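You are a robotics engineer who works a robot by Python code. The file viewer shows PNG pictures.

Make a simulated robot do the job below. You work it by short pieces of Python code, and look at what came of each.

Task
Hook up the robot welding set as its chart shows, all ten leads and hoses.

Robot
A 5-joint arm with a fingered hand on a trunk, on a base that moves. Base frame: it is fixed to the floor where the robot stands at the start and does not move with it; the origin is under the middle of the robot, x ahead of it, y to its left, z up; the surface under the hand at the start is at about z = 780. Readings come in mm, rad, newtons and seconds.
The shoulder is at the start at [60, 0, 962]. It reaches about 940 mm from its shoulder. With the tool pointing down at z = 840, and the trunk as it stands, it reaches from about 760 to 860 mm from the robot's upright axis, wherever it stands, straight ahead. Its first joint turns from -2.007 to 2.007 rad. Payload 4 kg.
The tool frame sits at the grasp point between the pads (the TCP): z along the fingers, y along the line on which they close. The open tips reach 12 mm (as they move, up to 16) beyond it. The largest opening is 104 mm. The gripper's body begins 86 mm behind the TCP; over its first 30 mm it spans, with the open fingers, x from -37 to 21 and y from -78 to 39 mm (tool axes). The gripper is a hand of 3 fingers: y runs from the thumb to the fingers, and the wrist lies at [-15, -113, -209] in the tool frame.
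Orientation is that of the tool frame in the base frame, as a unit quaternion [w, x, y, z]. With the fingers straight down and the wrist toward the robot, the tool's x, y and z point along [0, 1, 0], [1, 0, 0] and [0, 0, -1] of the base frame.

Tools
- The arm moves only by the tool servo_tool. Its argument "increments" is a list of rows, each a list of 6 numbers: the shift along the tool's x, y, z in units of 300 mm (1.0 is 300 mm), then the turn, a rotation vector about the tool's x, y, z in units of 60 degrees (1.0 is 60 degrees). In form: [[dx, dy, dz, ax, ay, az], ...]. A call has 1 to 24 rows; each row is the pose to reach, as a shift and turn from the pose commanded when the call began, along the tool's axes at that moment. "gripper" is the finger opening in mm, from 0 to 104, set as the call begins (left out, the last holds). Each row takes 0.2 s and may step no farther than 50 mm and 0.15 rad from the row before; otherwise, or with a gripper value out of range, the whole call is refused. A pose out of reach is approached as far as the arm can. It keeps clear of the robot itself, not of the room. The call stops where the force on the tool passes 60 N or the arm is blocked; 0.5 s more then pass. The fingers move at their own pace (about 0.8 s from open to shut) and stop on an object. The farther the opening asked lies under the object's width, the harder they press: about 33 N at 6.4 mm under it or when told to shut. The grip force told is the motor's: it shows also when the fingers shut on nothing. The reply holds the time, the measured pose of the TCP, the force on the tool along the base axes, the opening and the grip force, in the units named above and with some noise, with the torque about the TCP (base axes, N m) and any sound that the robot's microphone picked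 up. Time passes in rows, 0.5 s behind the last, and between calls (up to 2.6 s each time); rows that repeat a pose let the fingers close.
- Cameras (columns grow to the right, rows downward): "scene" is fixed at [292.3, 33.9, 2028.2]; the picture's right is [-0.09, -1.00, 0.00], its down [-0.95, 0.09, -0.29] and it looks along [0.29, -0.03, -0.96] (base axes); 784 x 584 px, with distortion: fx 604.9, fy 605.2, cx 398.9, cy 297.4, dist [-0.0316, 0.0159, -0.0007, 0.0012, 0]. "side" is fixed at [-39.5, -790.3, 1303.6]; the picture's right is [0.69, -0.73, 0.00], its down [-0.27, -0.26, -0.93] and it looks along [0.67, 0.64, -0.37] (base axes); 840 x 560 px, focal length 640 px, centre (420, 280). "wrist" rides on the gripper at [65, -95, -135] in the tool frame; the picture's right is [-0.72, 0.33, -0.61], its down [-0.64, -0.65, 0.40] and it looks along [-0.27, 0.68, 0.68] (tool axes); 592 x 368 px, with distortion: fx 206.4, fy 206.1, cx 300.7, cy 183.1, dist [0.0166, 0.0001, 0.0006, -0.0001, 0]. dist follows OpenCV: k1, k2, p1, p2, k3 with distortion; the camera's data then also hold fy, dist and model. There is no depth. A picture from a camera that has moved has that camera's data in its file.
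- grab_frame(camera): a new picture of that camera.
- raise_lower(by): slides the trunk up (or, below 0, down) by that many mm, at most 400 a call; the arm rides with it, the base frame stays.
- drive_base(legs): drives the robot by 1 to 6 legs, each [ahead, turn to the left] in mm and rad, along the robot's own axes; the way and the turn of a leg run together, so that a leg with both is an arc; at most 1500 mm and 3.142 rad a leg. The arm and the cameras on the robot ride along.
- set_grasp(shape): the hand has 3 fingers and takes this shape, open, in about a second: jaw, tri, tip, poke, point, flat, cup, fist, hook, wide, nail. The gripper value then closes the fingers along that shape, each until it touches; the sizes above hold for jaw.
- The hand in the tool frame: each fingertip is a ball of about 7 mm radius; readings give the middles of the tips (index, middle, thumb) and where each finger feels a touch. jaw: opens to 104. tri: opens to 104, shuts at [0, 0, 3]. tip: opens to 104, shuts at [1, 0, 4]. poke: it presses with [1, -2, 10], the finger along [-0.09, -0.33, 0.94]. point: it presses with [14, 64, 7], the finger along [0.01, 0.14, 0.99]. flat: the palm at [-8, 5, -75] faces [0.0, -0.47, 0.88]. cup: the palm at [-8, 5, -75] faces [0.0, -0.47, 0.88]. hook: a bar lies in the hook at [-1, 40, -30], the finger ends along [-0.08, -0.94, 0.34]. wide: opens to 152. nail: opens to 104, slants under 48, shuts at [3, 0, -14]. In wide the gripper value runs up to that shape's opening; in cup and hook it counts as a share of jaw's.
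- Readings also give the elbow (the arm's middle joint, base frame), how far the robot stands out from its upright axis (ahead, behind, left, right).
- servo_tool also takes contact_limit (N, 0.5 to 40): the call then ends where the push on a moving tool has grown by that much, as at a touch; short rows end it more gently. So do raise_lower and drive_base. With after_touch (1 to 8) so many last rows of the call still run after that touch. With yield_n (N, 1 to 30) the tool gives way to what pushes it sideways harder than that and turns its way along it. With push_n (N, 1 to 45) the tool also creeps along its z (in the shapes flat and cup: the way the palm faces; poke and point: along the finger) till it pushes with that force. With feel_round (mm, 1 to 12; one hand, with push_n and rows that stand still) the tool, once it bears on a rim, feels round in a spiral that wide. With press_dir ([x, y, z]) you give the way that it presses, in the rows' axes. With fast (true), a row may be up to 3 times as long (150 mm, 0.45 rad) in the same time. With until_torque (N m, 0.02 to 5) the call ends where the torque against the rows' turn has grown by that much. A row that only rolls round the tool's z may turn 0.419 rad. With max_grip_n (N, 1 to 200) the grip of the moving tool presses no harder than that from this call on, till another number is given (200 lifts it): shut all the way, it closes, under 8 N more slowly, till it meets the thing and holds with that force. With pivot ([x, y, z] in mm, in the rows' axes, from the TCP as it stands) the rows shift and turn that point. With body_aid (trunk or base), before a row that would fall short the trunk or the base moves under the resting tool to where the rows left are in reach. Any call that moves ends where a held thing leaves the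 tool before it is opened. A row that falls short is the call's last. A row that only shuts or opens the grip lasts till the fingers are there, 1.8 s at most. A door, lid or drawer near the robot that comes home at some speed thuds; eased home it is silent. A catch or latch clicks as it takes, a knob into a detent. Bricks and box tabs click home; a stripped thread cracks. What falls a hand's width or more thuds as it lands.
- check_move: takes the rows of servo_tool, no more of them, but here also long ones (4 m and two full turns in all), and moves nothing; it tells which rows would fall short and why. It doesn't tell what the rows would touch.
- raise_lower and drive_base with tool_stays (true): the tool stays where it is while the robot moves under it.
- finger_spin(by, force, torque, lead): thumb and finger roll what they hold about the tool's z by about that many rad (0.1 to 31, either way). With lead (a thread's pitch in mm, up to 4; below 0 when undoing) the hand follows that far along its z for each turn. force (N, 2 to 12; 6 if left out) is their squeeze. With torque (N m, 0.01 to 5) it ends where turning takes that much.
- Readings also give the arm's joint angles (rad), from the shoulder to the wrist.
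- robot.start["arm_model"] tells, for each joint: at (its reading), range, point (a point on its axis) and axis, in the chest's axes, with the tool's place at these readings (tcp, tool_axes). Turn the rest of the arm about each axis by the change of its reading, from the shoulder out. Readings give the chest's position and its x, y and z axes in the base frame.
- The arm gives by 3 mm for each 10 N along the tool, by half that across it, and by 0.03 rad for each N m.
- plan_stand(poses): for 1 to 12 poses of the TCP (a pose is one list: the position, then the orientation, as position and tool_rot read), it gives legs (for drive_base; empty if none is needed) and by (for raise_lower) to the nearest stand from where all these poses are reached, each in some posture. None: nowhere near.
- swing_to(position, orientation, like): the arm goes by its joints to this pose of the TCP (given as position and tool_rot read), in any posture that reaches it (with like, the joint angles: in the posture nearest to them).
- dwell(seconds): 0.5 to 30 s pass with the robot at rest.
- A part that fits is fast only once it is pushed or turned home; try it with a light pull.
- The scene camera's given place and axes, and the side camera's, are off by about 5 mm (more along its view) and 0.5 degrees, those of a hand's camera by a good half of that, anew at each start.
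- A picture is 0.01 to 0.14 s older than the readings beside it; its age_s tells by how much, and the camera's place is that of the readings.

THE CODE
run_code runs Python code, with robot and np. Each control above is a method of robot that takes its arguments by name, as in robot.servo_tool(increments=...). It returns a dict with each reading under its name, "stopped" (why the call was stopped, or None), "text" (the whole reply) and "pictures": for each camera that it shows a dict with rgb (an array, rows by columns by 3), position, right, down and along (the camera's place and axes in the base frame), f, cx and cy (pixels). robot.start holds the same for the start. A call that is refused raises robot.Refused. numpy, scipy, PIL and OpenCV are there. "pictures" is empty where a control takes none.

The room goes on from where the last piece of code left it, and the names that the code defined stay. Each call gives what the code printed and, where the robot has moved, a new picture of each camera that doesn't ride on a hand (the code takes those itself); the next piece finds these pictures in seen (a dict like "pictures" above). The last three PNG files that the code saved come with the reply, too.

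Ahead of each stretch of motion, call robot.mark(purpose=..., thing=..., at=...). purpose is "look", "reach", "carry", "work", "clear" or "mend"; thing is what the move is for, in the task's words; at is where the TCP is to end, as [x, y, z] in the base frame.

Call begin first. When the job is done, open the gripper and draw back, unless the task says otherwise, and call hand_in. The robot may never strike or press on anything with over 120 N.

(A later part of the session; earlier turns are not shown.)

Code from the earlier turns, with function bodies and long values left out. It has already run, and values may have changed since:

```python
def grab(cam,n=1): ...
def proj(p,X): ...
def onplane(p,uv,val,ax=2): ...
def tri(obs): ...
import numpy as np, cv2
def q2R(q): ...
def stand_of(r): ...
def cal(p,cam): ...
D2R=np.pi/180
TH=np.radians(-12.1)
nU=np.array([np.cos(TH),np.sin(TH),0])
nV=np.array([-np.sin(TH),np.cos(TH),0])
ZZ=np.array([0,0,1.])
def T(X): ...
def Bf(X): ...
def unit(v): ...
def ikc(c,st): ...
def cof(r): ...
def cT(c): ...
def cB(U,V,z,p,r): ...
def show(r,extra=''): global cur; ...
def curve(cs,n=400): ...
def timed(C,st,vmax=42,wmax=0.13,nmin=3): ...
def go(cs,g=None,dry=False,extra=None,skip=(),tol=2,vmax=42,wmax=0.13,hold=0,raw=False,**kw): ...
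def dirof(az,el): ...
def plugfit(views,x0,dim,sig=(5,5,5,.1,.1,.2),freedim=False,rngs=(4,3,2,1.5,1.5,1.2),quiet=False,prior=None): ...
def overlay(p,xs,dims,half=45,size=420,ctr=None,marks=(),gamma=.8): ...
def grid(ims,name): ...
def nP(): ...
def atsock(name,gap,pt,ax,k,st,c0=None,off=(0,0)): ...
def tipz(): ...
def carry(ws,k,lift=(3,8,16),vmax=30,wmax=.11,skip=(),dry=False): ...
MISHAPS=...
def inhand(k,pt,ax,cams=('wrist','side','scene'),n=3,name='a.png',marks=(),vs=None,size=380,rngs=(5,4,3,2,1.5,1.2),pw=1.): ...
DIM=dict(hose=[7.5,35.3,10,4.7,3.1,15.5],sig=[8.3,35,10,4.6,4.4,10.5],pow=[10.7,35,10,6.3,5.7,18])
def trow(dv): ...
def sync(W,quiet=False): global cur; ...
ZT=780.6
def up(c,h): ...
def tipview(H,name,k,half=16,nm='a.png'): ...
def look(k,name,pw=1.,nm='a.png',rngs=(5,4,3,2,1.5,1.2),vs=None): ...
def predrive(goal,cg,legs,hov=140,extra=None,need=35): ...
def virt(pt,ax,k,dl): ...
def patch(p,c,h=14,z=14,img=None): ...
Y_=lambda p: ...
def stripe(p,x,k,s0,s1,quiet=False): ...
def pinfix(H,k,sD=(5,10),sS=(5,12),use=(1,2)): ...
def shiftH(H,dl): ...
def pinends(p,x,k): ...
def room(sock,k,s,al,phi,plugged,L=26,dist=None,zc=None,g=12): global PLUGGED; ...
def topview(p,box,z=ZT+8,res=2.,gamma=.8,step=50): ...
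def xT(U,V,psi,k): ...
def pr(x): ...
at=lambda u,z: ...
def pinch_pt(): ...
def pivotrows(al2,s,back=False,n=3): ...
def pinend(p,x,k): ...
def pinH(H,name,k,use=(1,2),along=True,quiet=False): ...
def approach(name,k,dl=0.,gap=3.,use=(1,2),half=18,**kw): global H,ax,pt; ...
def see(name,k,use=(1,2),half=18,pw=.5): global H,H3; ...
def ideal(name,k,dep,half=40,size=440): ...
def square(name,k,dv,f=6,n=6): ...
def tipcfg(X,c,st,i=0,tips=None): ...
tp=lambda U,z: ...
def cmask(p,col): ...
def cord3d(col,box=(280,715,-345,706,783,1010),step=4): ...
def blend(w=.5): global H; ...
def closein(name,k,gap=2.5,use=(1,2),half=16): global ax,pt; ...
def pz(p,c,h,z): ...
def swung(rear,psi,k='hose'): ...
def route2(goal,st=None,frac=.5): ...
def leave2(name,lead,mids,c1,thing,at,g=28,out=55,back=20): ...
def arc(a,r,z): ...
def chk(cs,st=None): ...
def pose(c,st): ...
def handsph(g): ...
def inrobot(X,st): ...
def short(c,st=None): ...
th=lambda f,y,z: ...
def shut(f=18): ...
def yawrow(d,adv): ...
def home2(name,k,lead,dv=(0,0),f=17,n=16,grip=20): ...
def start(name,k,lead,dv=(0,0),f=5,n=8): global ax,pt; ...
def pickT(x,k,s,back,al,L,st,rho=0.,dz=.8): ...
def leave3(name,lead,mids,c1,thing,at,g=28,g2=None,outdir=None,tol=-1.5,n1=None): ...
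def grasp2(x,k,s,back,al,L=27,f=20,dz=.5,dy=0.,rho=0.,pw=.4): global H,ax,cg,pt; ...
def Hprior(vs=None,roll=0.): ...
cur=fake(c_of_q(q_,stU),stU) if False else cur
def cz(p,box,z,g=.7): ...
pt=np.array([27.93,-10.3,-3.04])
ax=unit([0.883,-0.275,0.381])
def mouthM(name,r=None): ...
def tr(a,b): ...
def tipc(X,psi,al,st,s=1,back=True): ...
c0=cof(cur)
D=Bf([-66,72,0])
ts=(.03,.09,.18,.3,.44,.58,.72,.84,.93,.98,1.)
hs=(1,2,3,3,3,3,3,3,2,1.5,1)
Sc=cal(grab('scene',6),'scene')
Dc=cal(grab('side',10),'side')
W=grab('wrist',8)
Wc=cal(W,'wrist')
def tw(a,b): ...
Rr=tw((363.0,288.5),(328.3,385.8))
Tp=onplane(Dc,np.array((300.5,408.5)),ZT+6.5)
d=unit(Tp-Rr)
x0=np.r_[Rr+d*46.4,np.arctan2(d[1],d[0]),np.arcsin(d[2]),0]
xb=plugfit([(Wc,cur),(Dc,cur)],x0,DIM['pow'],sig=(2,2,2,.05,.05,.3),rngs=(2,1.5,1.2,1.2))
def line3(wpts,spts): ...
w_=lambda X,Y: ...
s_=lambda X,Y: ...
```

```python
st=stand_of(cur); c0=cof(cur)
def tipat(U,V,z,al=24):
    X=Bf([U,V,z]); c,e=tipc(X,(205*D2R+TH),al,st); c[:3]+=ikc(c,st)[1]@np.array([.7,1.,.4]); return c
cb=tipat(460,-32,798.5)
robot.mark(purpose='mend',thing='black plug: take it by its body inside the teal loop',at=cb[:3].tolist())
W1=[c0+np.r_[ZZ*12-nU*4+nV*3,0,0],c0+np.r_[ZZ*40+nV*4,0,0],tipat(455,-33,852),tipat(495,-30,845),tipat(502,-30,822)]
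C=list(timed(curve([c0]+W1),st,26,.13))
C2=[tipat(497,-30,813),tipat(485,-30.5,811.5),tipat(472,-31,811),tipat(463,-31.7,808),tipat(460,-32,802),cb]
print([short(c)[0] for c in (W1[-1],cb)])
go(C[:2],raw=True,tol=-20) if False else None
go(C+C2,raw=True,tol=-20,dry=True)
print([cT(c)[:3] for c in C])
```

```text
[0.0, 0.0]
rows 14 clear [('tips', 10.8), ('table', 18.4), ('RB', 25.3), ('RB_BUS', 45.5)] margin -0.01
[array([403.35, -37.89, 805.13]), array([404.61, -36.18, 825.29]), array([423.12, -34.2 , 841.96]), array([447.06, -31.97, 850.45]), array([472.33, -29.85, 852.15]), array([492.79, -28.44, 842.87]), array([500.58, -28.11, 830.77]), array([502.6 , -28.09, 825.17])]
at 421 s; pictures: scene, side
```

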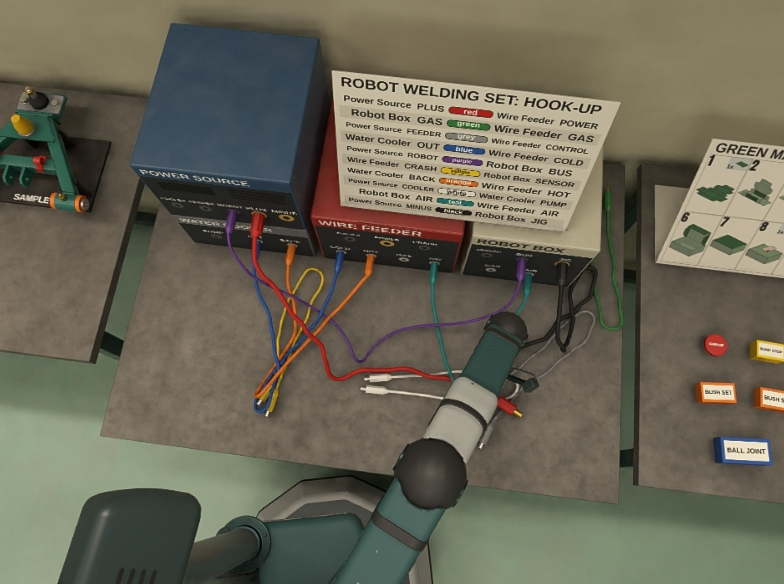

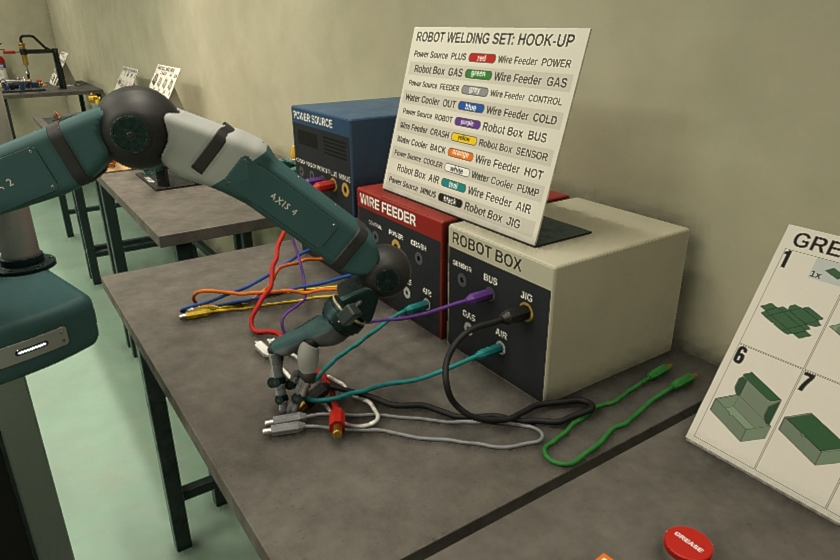

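```python
def tipat(U,V,z,al=24,dp=0.):
    X=Bf([U,V,z]); c,e=tipc(X,(205*D2R+TH),al,st); c[3]+=dp*D2R
    for _ in range(3): c[:3]=X-ikc(c,st)[1]@np.array([.3,-1.,3.6])
    return c
cb=tipat(460,-32,798.3,dp=-1)
W1=[c0+np.r_[ZZ*12-nU*4+nV*3,0,0],c0+np.r_[ZZ*40+nV*4,0,0],tipat(455,-33,852,dp=-3),tipat(492,-30,845,dp=-6),tipat(499,-30,822,dp=-6)]
C=list(timed(curve([c0]+W1),st,26,.13))
C2=[tipat(495,-30,813,dp=-6),tipat(485,-30.5,811,dp=-6),tipat(472,-31,810.5,dp=-5),tipat(463,-31.7,807.5,dp=-3),tipat(460,-32,802,dp=-2),cb]
go(C[:2],raw=True,tol=-20)
go(C[2:]+C2,raw=True,tol=-20,g=30); print(tipz(),cur['fingertips'])
Dc=cal(grab('side',10),'side'); W=grab('wrist',8); sync(W); Wc=cal(W,'wrist')
grid([[cz(Wc,(220,150,380,310),5,.55),cz(Dc,(280,350,360,430),10,.55)]],'a.png')
```

```text
rows 2 clear [('tips', 14.1), ('table', 21.7), ('RB_BUS', 81.4), ('RB_JIG', 119.0)] margin 0.38
t 422.8 stop None c [ 402.49  -36.95  824.5   133.12 -143.05] st [ -14.17  239.76  -76.99 1056.3 ] F [-0.58  0.8  -0.7 ] g 0.0 14.1 
    joints allow a turn about the tool's z of : [0.0, 0.0]
   err [-1.91 -0.74 -0.23  0.06  0.05]
rows 12 clear [('tips', 10.3), ('table', 18.6), ('RB_BUS', 49.2), ('RB', 50.4)] margin 0.23
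t 425.7 stop None c [ 462.8   -30.16  802.8   132.1  -143.6 ] st [ -14.21  239.95  -76.88 1056.4 ] F [ 1.26 -0.14  2.5 ] g 32.0 0.1 
    touch : [[2.8, 15.4, 4.2], None, None]
    joints allow a turn about the tool's z of : [0.0, 0.0]
   err [ 2.19 -0.07  1.33 -0.05 -0.1 ]
[18.34 19.95] [[1.1, 22.4, 4.3], [-9.3, -3.8, -48.0], [0.1, -23.4, 2.9]]
  sync [ 0.11  1.06 -1.07]
at 426 s; pictures: scene, side, a.png
```

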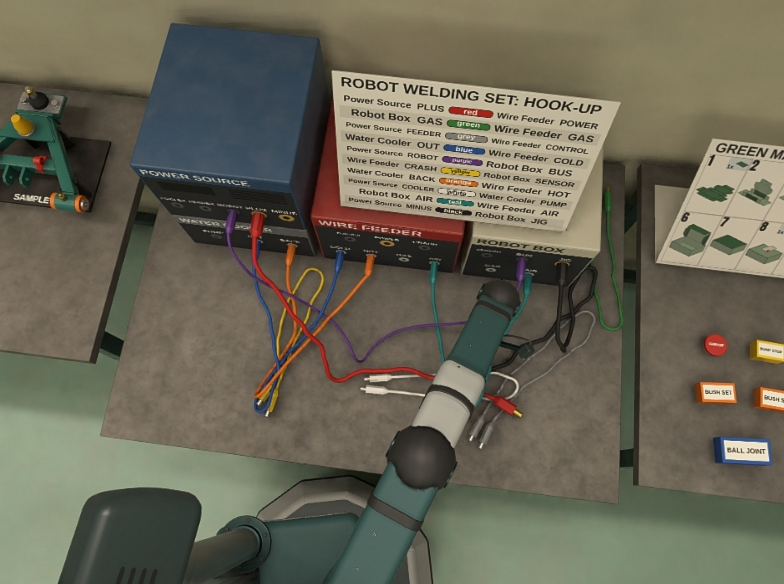

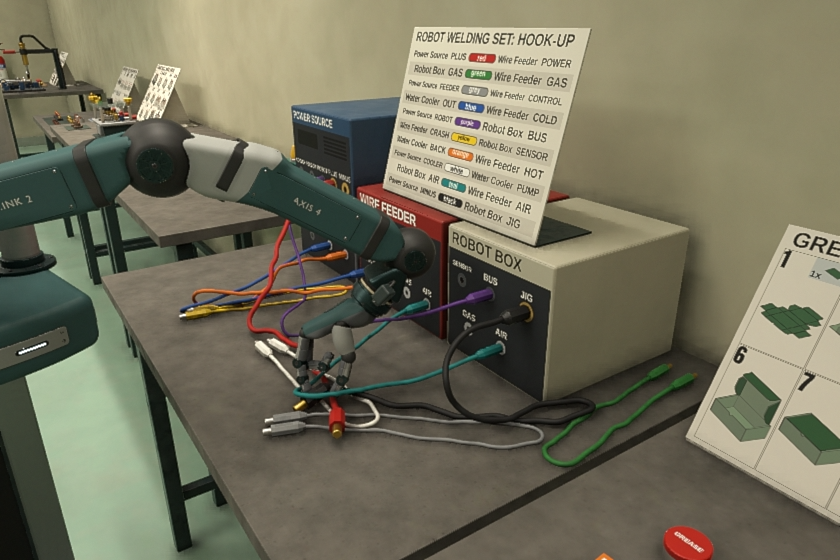

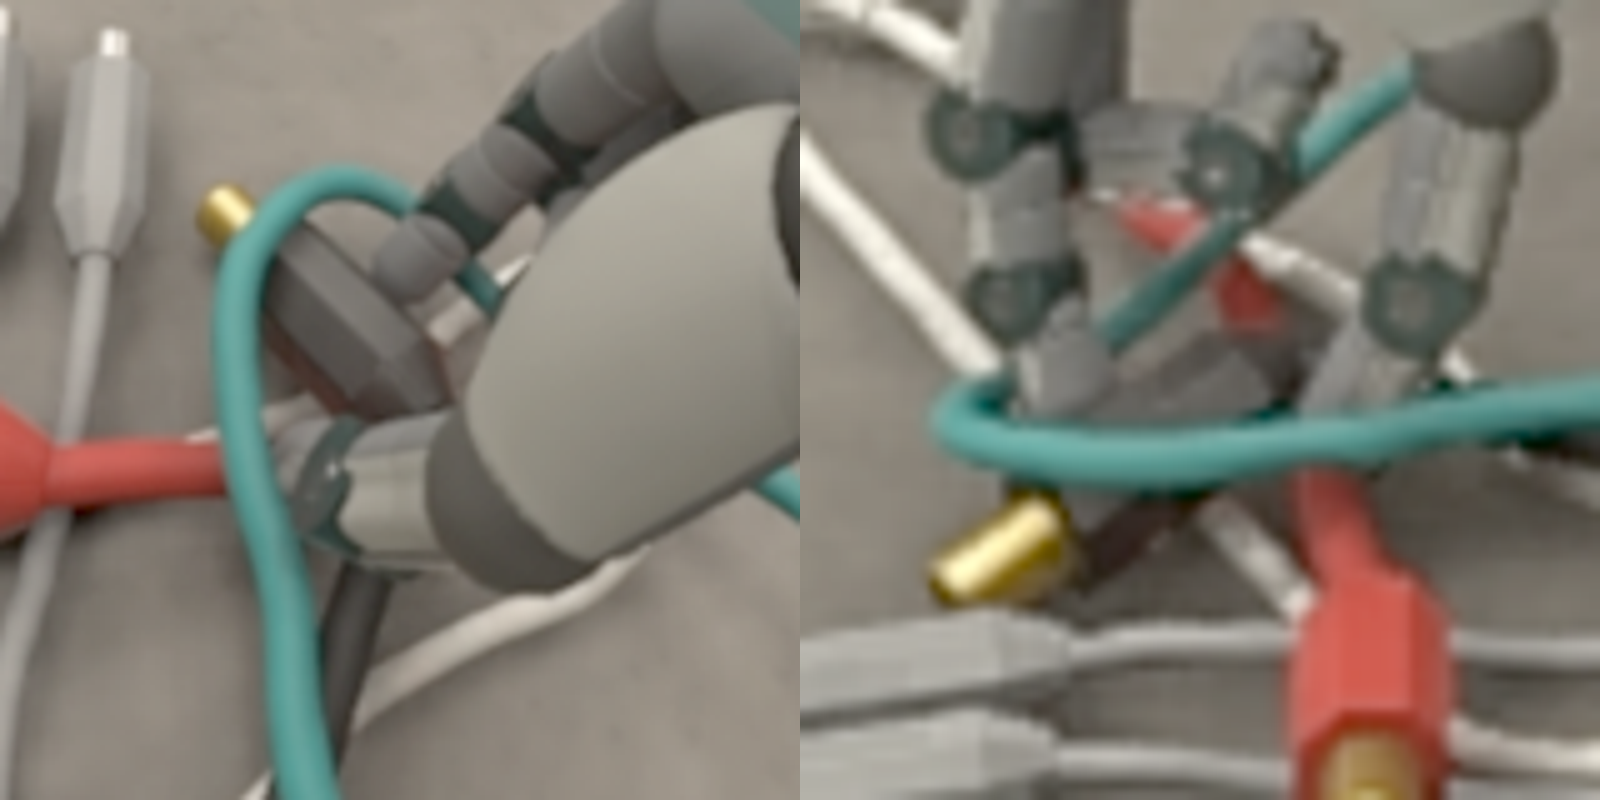

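```python
Tp=tw((263.3,191),(294,408)); print(T(Tp))
x0=np.r_[Tp-dirof(197*D2R+TH,-.2)*18.3,197*D2R+TH,-.2,0]
xb=plugfit([(Wc,cur),(Dc,cur)],x0,DIM['pow'],sig=(1.5,1.5,1.5,.08,.08,.3),rngs=(3,2,1.5,1.2,1.2)); print(pr(x0),pr(xb))
P=np.array(cur['position']); R=q2R(cur['tool_rot']); tp_=[P+R@np.array(cur['fingertips'][i]) for i in (0,2)]
d=dirof(xb[3],xb[4]); l_=unit(np.cross(d,ZZ)); u_=np.cross(l_,d)
for t_ in tp_: print(T(t_),'L %.1f left %.1f up %.1f'%(-(t_-xb[:3])@d,(t_-xb[:3])@l_,(t_-xb[:3])@u_))
grid([[overlay(p,[xb],[DIM['pow']],half=50,size=620,gamma=.55,marks=tp_) for p in (Wc,Dc)]],'a.png')
```

```text
[416.37 -36.25 788.35]
  fit face [432.79 -34.82 792.69] az -177.0 el -25.0 roll 6 n [66, 69] med 1.13 sd [0.17 0.18 0.29] [0.36 0.52] 
[ 433.5  -31.   792.  -163.   -11.5    0. ] [ 432.8  -34.8  792.7 -177.   -25.     6. ]
[446.22 -14.02 797.81] L 15.3 left 20.1 up -1.5
[477.34 -47.62 799.56] L 42.6 left -15.1 up -12.3
at 426 s; pictures: a.png
```

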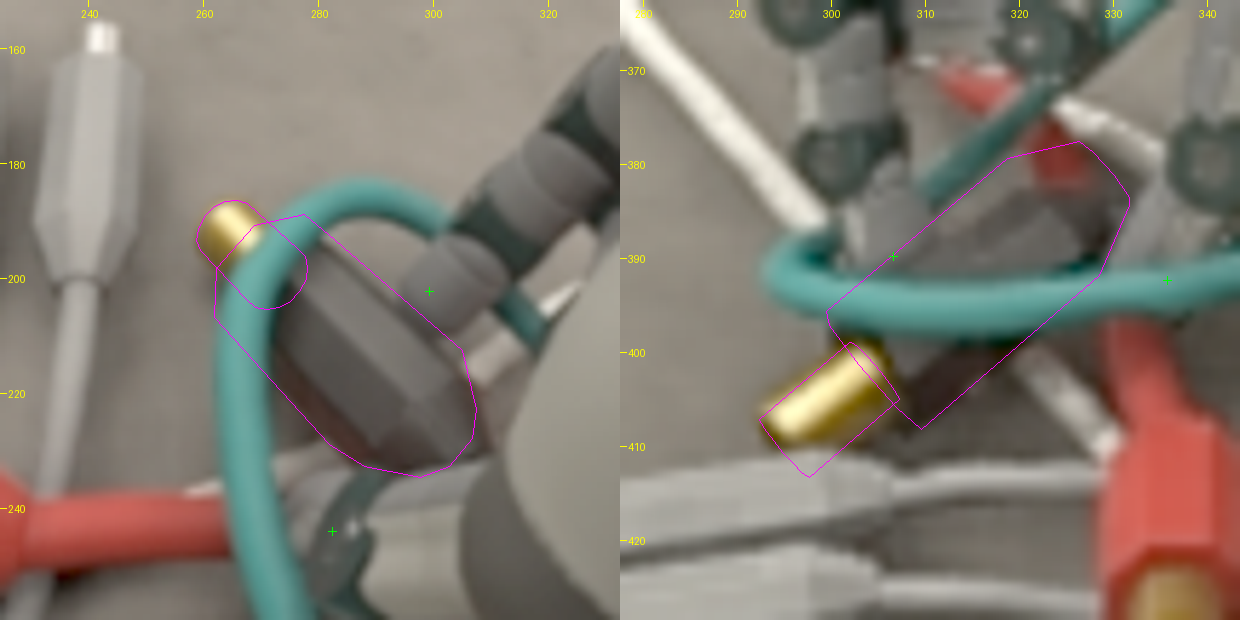

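```python
show(robot.servo_tool(increments=[trow(-nU*3-nV*1.5-ZZ*.8)]*3,gripper=0,max_grip_n=20)); print(cur['fingertips'],tipz())
Dc=cal(grab('side',10),'side'); W=grab('wrist',8); sync(W); Wc=cal(W,'wrist')
grid([[cz(Wc,(220,150,380,310),5,.55),cz(Dc,(280,350,360,430),10,.55)]],'a.png')
```

```text
t 426.8 stop None c [ 459.91  -32.41  802.1   131.92 -143.74] st [ -14.07  239.78  -76.99 1056.3 ] F [ 1.01 -1.83  2.  ] g 21.8 19.1 
    mean force : [1.62, -0.61, 1.85]
    touch : [[1.7, 11.4, 4.3], None, [-0.7, -11.9, 1.3]]
    joints allow a turn about the tool's z of : [0.0, 0.0]
[[2.7, 15.1, 3.0], [-9.7, -4.0, -55.7], [-0.3, -17.0, 2.2]] [19.54 19.68]
  sync [ 1.5   0.48 -1.47]
at 428 s; pictures: scene, side, a.png
```

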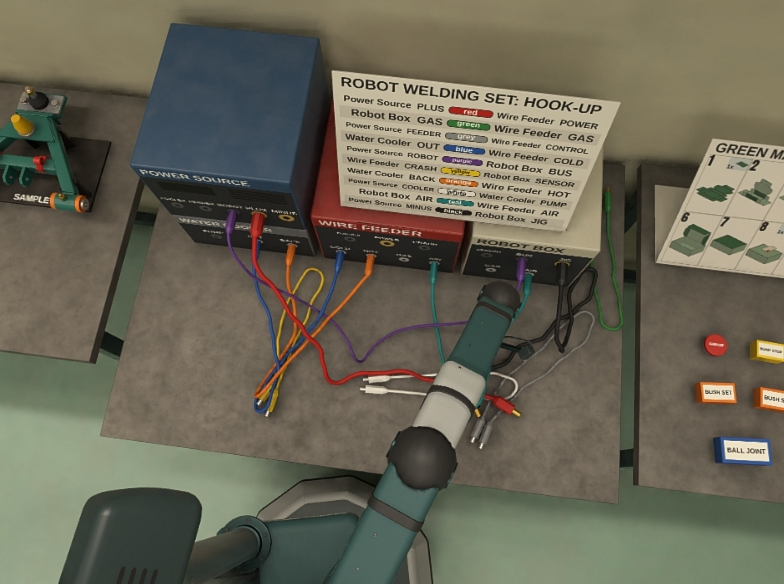

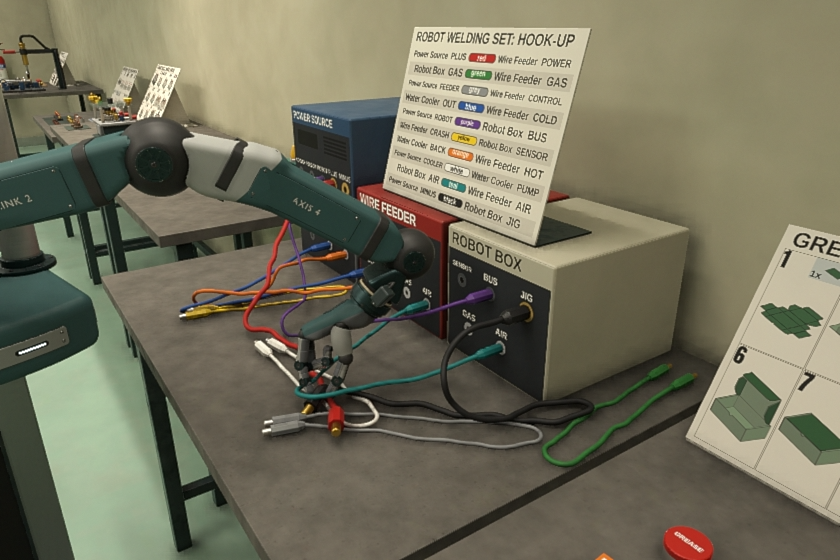

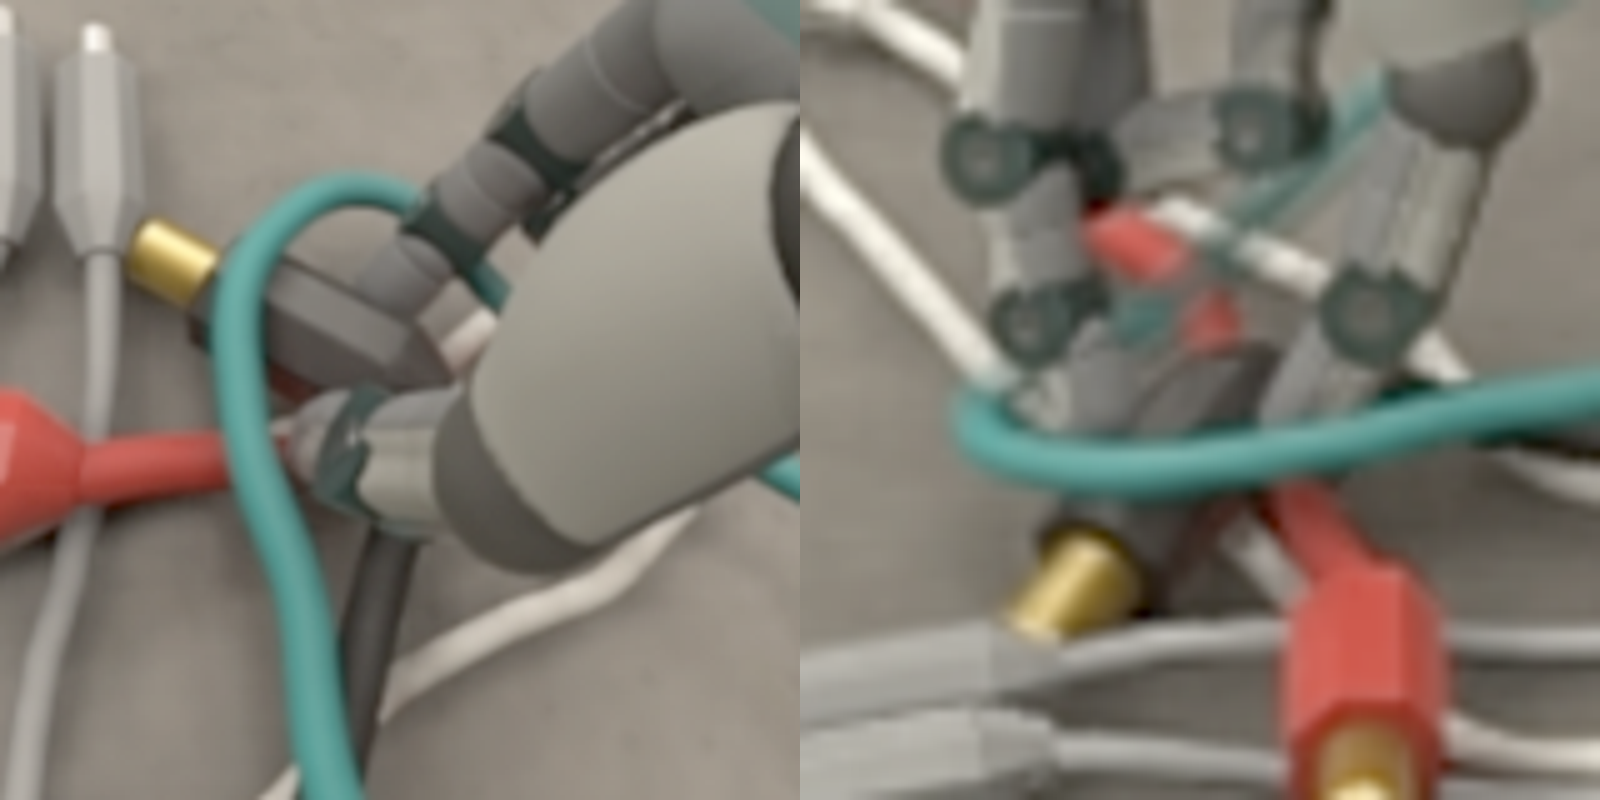

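```python
st=stand_of(cur); c0=cof(cur); dd=Bf([np.cos(25*D2R),np.sin(25*D2R),0])
cset=tipat(366,30,793.5,al=29)
robot.mark(purpose='carry',thing='black plug: out of the teal loop onto free table, for a proper grip',at=cset[:3].tolist())
W1=[c0+np.r_[dd*14+ZZ*3,0,0],c0+np.r_[dd*31+ZZ*10,-.03,0],c0+np.r_[dd*36+ZZ*32,-.05,0],tipat(462,-8,858,dp=-2),tipat(410,16,848,al=26),tipat(374,28,818,al=28),up(cset,9)]
C=timed(curve([c0]+W1),st,17,.1)
go(list(C)+[up(cset,4),up(cset,1),cset],raw=True,tol=-20); print(cur['fingertips'],tipz())
Sc=cal(grab('scene',6),'scene'); Dc=cal(grab('side',6),'side'); W=grab('wrist',4); sync(W); Wc=cal(W,'wrist')
grid([[overlay(p,[],[],ctr=np.array(cur['position'])+nU*25-nV*20,half=90,size=520,gamma=.6) for p in (Wc,Dc,Sc)]],'a.png')
```

```text
rows 18 clear [('tips', 5.9), ('table', 12.9), ('RB', 47.5), ('RB_BUS', 48.6)] margin 0.21
t 432.0 stop None c [ 365.32   32.91  796.8   136.16 -137.56] st [ -14.19  239.85  -76.99 1056.3 ] F [0.09 0.53 0.3 ] g 15.2 9.4 
    touch : [[1.0, 10.9, 4.0], None, [-1.2, -10.9, 2.4]]
    joints allow a turn about the tool's z of : [0.0, 0.0]
   err [-1.57  0.85  0.3   0.46 -0.21]
[[-0.4, 14.8, 4.5], [-8.4, -1.6, -58.3], [-2.7, -15.8, 2.8]] [12.19 12.32]
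  sync [-0.39  0.12 -0.92]
at 432 s; pictures: scene, side, a.png
```

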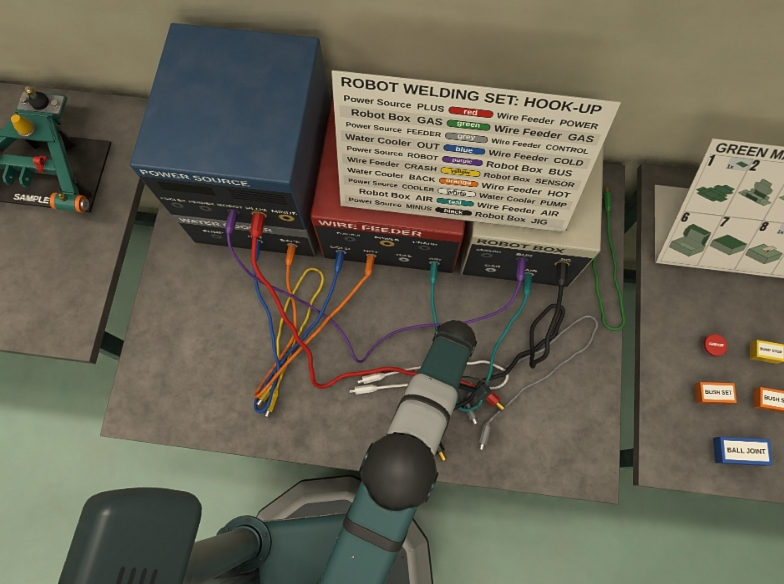

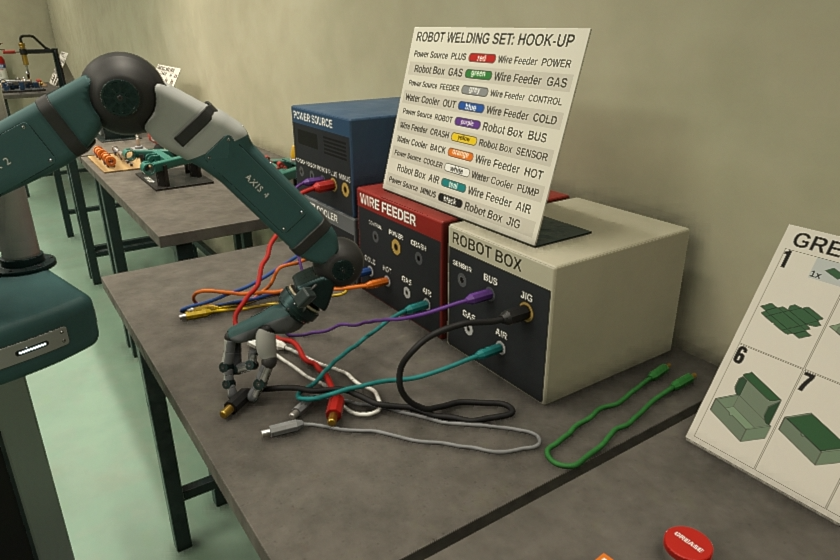

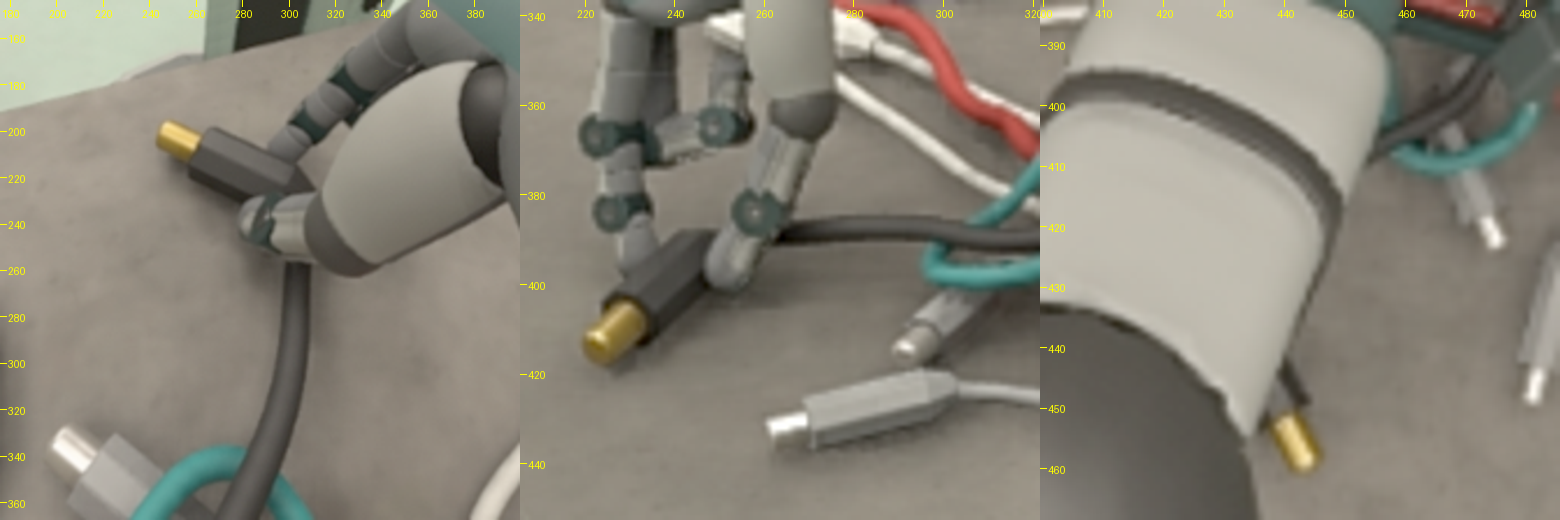

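```python
robot.mark(purpose='clear',thing='black plug, laid down',at=(np.array(cur['position'])+ZZ*35).tolist())
show(robot.servo_tool(increments=[[0]*6],gripper=34)); c0=cof(cur)
go([up(c0,h) for h in (6,20,32,36)],raw=True,tol=-20)
show(robot.set_grasp(shape='nail'))
x0=xT(342,14,212,'pow')
Sc=cal(grab('scene',6),'scene'); Dc=cal(grab('side',6),'side'); W=grab('wrist',6); sync(W); Wc=cal(W,'wrist')
xb=plugfit([(Wc,cur),(Dc,cur),(Sc,cur)],x0,DIM['pow'],sig=(5,5,1.,.15,.05,.3),rngs=(6,4,3,2,1.5,1.2)); print(pr(xb))
grid([[overlay(p,[xb],[DIM['pow']],half=75,size=520,gamma=.6) for p in (Wc,Dc,Sc)]],'a.png')
```

```text
t 433.3 stop None c [ 365.56   32.75  796.6   136.08 -137.63] st [ -14.17  239.76  -76.99 1056.3 ] F [-0.16  0.27  0.3 ] g 34.8 0.0 
    mean force : [-0.06, 0.19, 0.09]
    joints allow a turn about the tool's z of : [0.0, 0.0]
rows 4 clear [('tips', 12.2), ('table', 18.8), ('RB_BUS', 135.0), ('WF_AIR', 146.1)] margin 0.46
t 434.6 stop None c [ 364.58   32.04  832.6   136.08 -137.7 ] st [ -14.27  239.73  -76.99 1056.3 ] F [0.29 0.06 0.1 ] g 34.4 0.0 
    joints allow a turn about the tool's z of : [0.0, 0.0]
   err [-0.97 -0.72  0.   -0.   -0.07]
t 435.5 stop None c [ 364.9    32.    832.6   136.08 -137.7 ] st [ -14.17  239.76  -76.99 1056.3 ] F [-0.17 -0.65 -0.1 ] g 93.3 0.1 
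  sync [-0.79 -0.36 -1.  ]
  fit face [339.23  14.41 790.45] az -144.4 el -4.7 roll 7 n [91, 63, 28] med 0.69 sd [0.13 0.12 0.21] [0.49 0.58] 
[ 339.2   14.4  790.5 -144.4   -4.7    6.9]
at 437 s; pictures: scene, side, a.png
```

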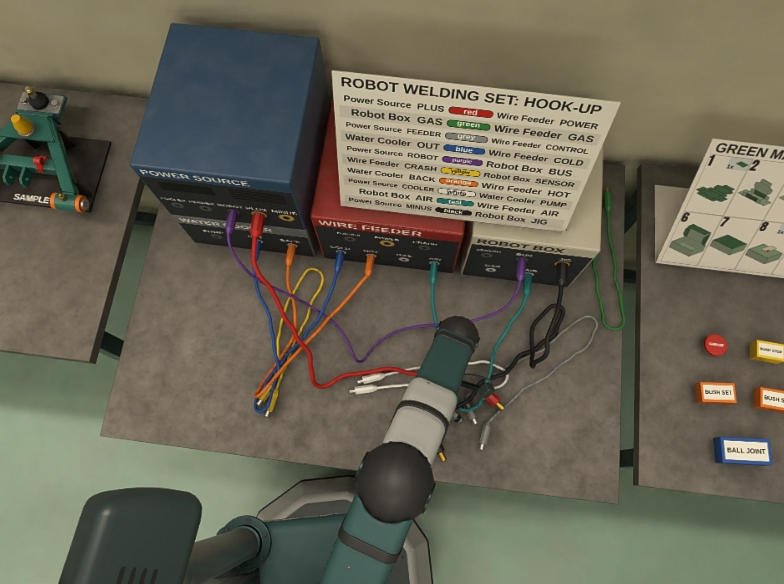

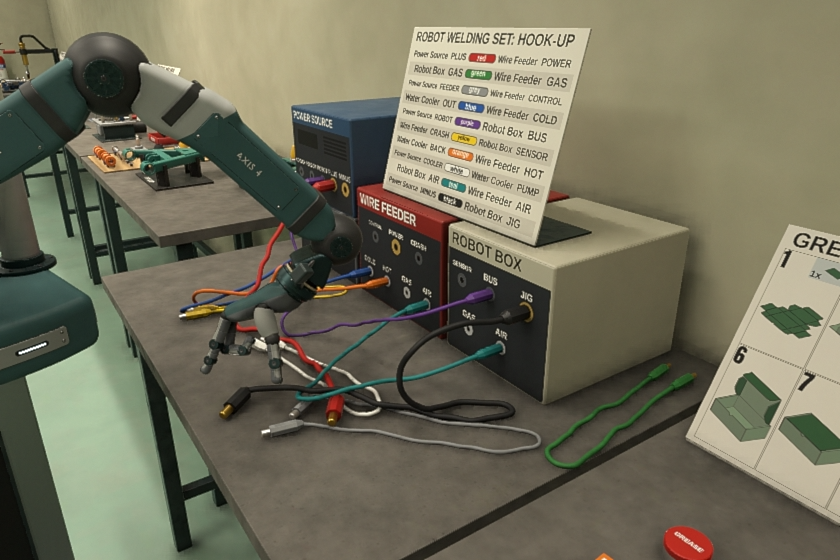

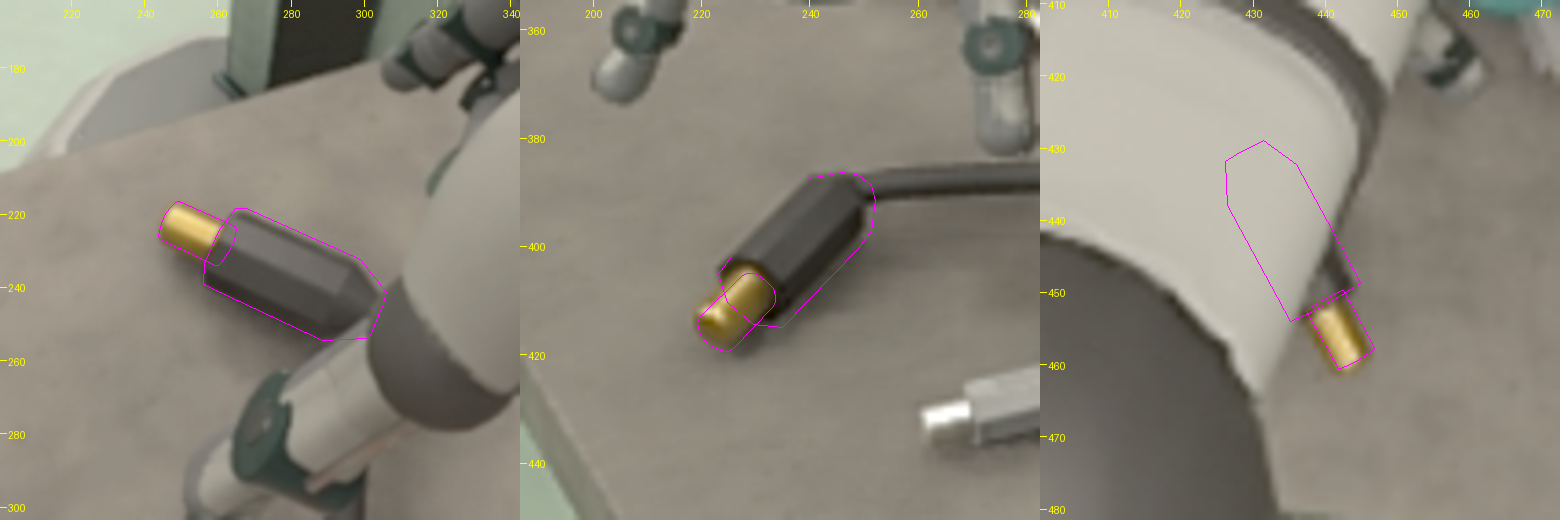

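```python
st=stand_of(cur); xb[2]=791.3; xb[4]=-.07
cg,e=pickT(xb,'pow',1,True,26,26.5,st,0.,.5)[:2]; print(cT(cg),np.degrees(e),short(cg))
robot.mark(purpose='reach',thing='black lead, plug for Power Source MINUS',at=cg[:3].tolist())
c0=cof(cur); c1=up(cg,24)
go([c0+(c1-c0)*t for t in (.15,.45,.8,1.)],g=36,raw=True,tol=-2); print(cur['fingertips'],tipz())
ok=grasp2(xb,'pow',1,True,26,L=26.5,f=27); print(ok,pt,ax,np.degrees(np.arcsin(ax[2])))
```

```text
[ 356.93   26.77  778.44  134.13 -140.98] 5.836072094512114 (0.0, False)
rows 4 clear [('tips', 28.8), ('table', 29.3), ('RB_BUS', 144.0), ('RB', 153.1)] margin 0.48
t 439.9 stop None c [ 357.66   27.59  803.2   133.85 -140.79] st [ -14.07  239.78  -76.99 1056.3 ] F [-0.06 -0.22 -0.2 ] g 41.7 8.6 
    joints allow a turn about the tool's z of : [0.0, 0.0]
   err [ 0.73  0.81  0.76 -0.27  0.19]
[[1.2, 27.3, -13.9], [-10.6, -3.5, -47.2], [0.9, -27.6, -14.1]] [35.46 35.83]
mis 5.8 axis height 12.6
rows 4 clear [('tips', 4.8), ('table', 5.3), ('RB_BUS', 137.1), ('WF_AIR', 148.3)] margin 0.54
t 441.5 stop None c [ 356.61   25.83  780.1   134.07 -140.98] st [ -14.17  239.76  -76.99 1056.3 ] F [0.17 0.65 0.2 ] g 35.9 0.0 
    touch : [None, [-9.3, 0.6, -23.8], None]
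    joints allow a turn about the tool's z of : [0.0, 0.0]
   err [-0.32 -0.95  1.66 -0.05 -0.  ]
tips at [12.74 13.58]
t 443.2 stop None c [ 357.5    26.43  780.9   134.07 -140.92] st [ -14.29  239.83  -76.99 1056.4 ] F [-0.13 -0.34  2.6 ] g 14.3 27.0 
    mean force : [0.38, 0.07, 0.48]
    touch : [[-0.5, 10.0, -7.6], None, [0.3, -11.6, -9.5]]
    joints allow a turn about the tool's z of : [0.0, 0.0]
[[2.9, 13.6, -12.7], [-8.9, -4.2, -53.0], [3.4, -17.4, -13.8]] [12.96 14.22]
  fit face [337.78  12.33 791.5 ] az -144.8 el -1.2 roll 191 n [93, 56, 18] med 0.59 sd [0.11 0.11 0.17] [0.67 0.84] 
  in hand [26.4   1.32  0.79] [0.884, 0.107, 0.456] offset y,out [0.37 1.81] L 27.3
True [26.4   1.32  0.79] [0.88 0.11 0.46] 27.112824840243828
at 443 s; pictures: scene, side, a.png
```

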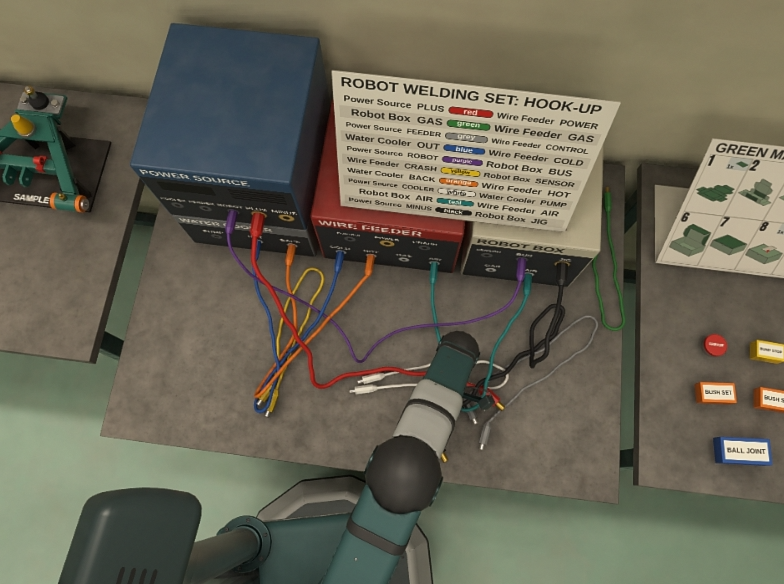

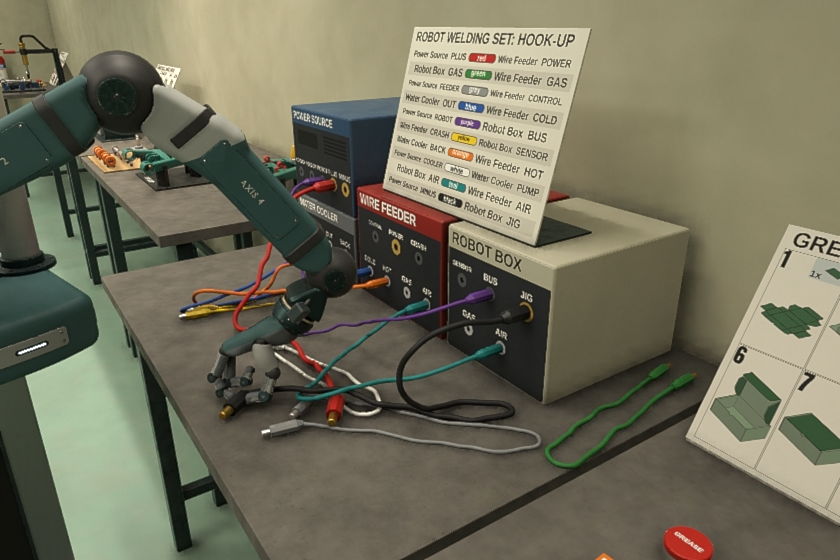

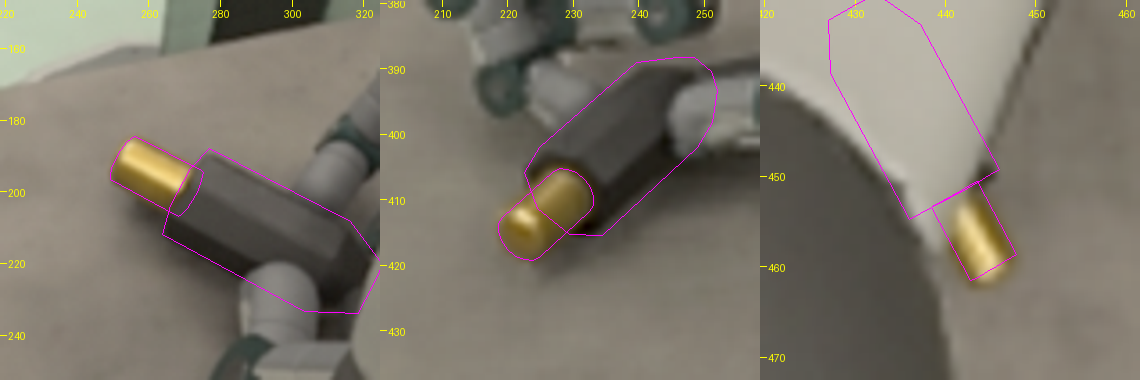

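```python
st=stand_of(cur); ci=atsock('PS_MINUS',14,pt,ax,'pow',st); print(cT(ci))
robot.mark(purpose='carry',thing='black plug to Power Source MINUS',at=ci[:3].tolist())
ws=[cB(366,34,850,128,-128),cB(410,85,930,113,-70),cB(480,170,995,95,15),cB(550,265,1015,76,92),cB(590,320,1010,np.degrees(ci[3])+2,np.degrees(ci[4])-4)]
carry(ws,'pow',vmax=30,wmax=.14); print(cur['fingertips'])
Sc=cal(grab('scene',6),'scene'); Dc=cal(grab('side',6),'side'); W=grab('wrist',4); sync(W); Wc=cal(W,'wrist')
cz(Wc,(0,0,592,368),2).save('b.png')
```

```text
[666.97 369.23 976.97  63.81 117.51]
rows 35 clear [('table', 3.1), ('tips', 9.9), ('PS', 89.8), ('WF', 90.6)] margin 0.42
t 447.9 stop None c [452.15 130.68 966.4  102.91 -22.35] st [ -14.05  239.68  -76.99 1056.3 ] F [-0.55  0.19 -0.9 ] g 14.0 26.4 
    touch : [[-0.4, 10.1, -7.9], None, [0.0, -12.0, -9.9]]
    joints allow a turn about the tool's z of : [0.0, 0.0]
t 451.6 stop None c [ 589.13  318.47 1010.9    65.77  113.83] st [ -14.17  239.76  -76.99 1056.3 ] F [ 0.7  -0.87 -1.7 ] g 13.9 27.3 
    touch : [[0.9, 10.3, -8.1], None, [-0.9, -10.9, -10.5]]
    joints allow a turn about the tool's z of : [0.0, 0.0]
   err [-0.87 -1.53  0.9  -0.04  0.32]
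[[3.6, 13.8, -12.9], [-9.1, -1.5, -57.8], [2.7, -16.7, -15.1]]
  sync [ 0.93  1.98 -0.84]
at 452 s; pictures: scene, side, b.png
```

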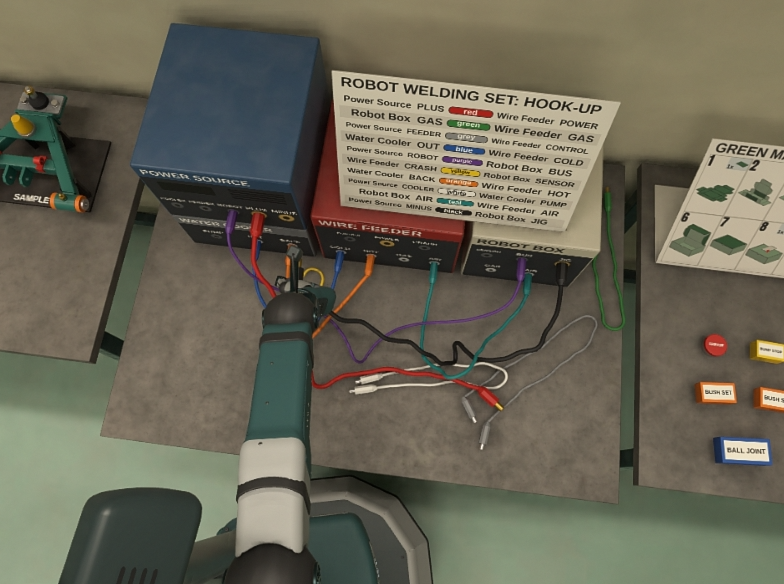

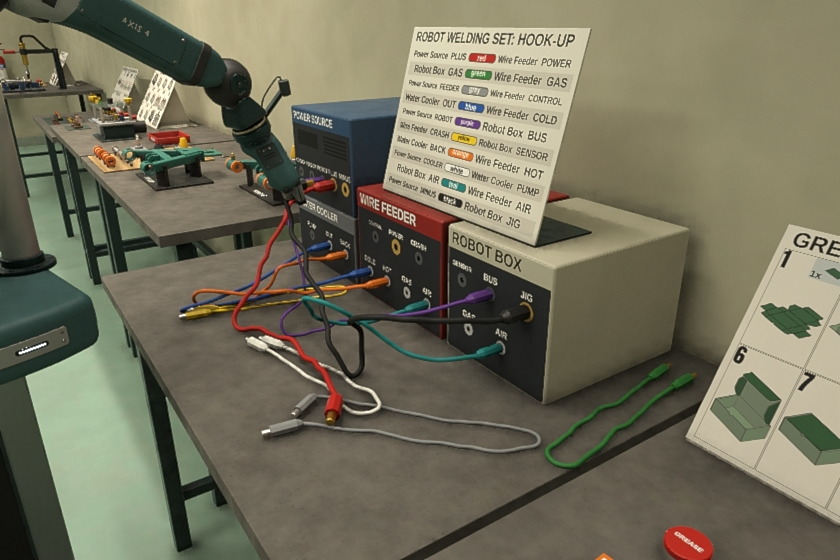

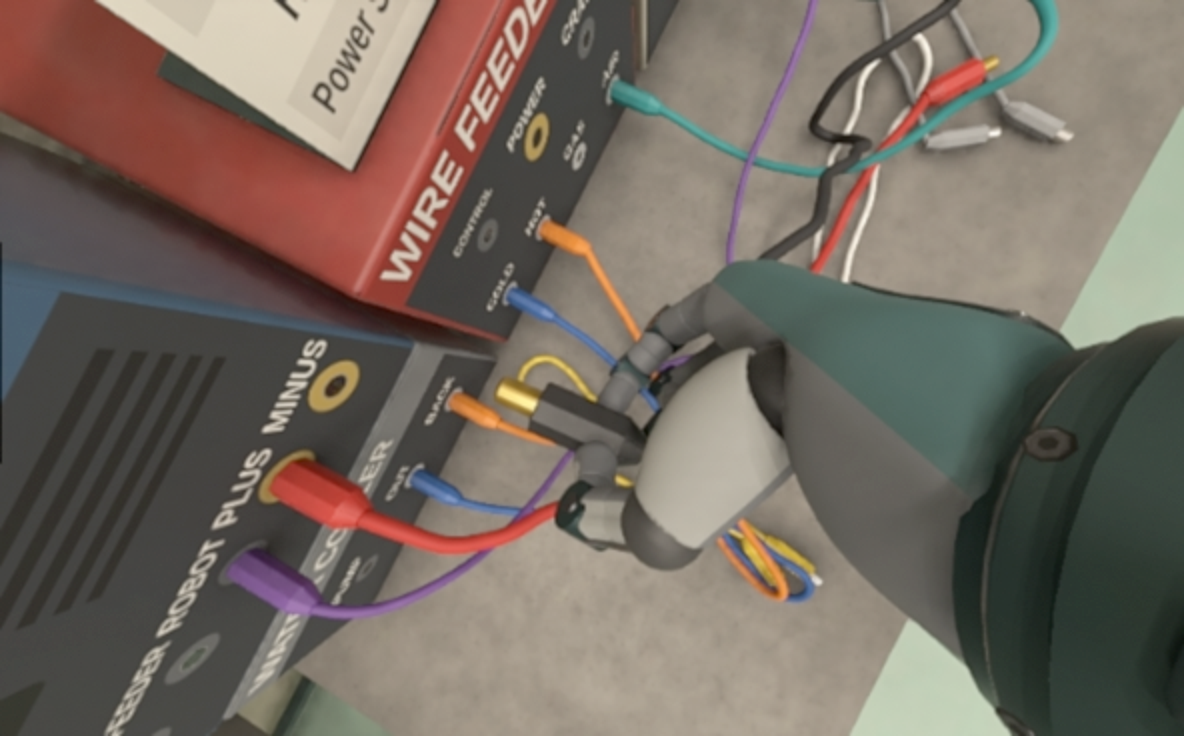

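```python
H=inhand('pow',pt,ax,pw=1.2,name='b.png',rngs=(4,3,2,1.5,1.2,1.2)); print(np.degrees(np.arcsin(H[1][2])))
```

```text
fit face [ 613.21  315.22 1024.75] az 1.7 el 2.8 roll -138 n [111, 19, 20] med 0.83 sd [0.15 0.06 0.36] [0.25 0.92] 
  in hand [27.49 -4.19 -2.42] [0.904, 0.032, 0.426] offset y,out [-3.59  0.28] L 26.9
25.235923881016117
at 452 s; pictures: b.png
```

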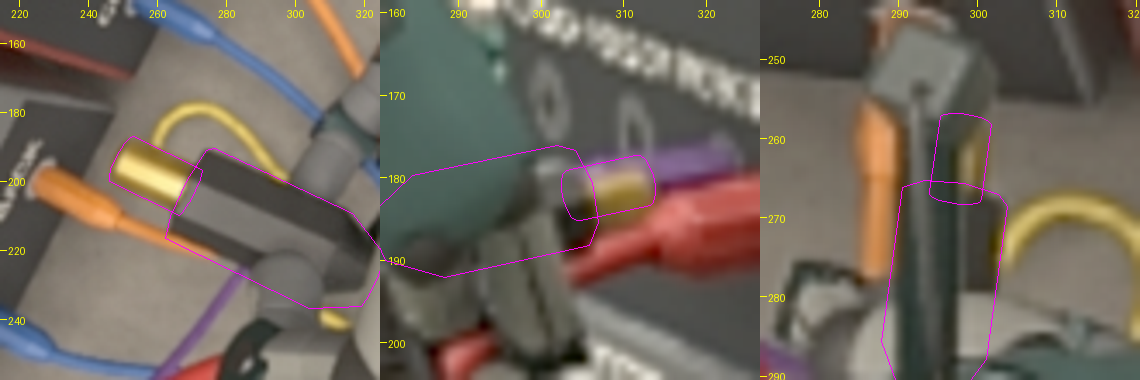

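```python
pt=np.array([26.9,-1.6,-1.0]); ax=unit([.897,.05,.44]); st=stand_of(cur); c0=cof(cur)
ci=atsock('PS_MINUS',13,pt,ax,'pow',st,c0=c0); print(cT(ci))
mid=ci.copy(); mid[:3]+=-nP()*30+ZZ*8-nV*10
carry([mid,ci],'pow',lift=(),vmax=18,wmax=.09,skip=('PS_MINUS',))
H3=H=look('pow','PS_MINUS',pw=1.5,rngs=(2.5,2,1.5,1.2,1.2),nm='b.png'); sync(H[3][0][0],True)
H=pinH(H3,'PS_MINUS','pow',use=(1,2)); tipview(H,'PS_MINUS','pow',half=28)
```

```text
[668.19 369.09 974.94  66.86 119.22]
rows 8 clear [('PS', 11.4), ('PS_PLUS', 23.5), ('WF', 46.0), ('PS_ROBOT', 68.3)] margin 0.37
t 453.8 stop None c [666.73 369.16 976.9   66.83 118.98] st [ -13.88  239.82  -76.99 1056.3 ] F [ 0.26 -0.25 -1.  ] g 13.8 27.0 
    touch : [[1.1, 10.0, -7.8], None, [0.1, -10.9, -9.9]]
    joints allow a turn about the tool's z of : [0.0, 0.0]
   err [-1.46  0.07  1.96 -0.03 -0.24]
  rings ['PS_MINUS', 'WF_CONTROL', 'WF_POWER'] shift [-0.36 -0.71  0.14] [0.03 0.05 0.06] res 0.09
  fit face [691.44 363.76 986.7 ] az 1.2 el -2.6 roll -125 n [112, 18, 15] med 0.96 sd [0.12 0.07 0.35] [0.26 1.26] 
  in hand [27.83 -3.   -1.17] [0.874, 0.07, 0.481] offset y,out [-3.49 -0.5 ] L 27.6
  tip-socket [-13.36   2.25  -0.04] ang [ 1.39 -2.6 ]
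  stripe [ 0.65  0.48  0.2  -1.7  -2.34] th -76
  stripe [ 1.09  0.82 -0.42 -1.15 -1.4 ] th -14
  pin shift [0.02 0.08 0.54]
  pin total shift [ 0.1  -2.13  1.31]
  tip-socket [-13.25   0.12   1.27] ang [ 1.39 -2.6 ]
at 454 s; pictures: scene, side, b.png, a.png
```

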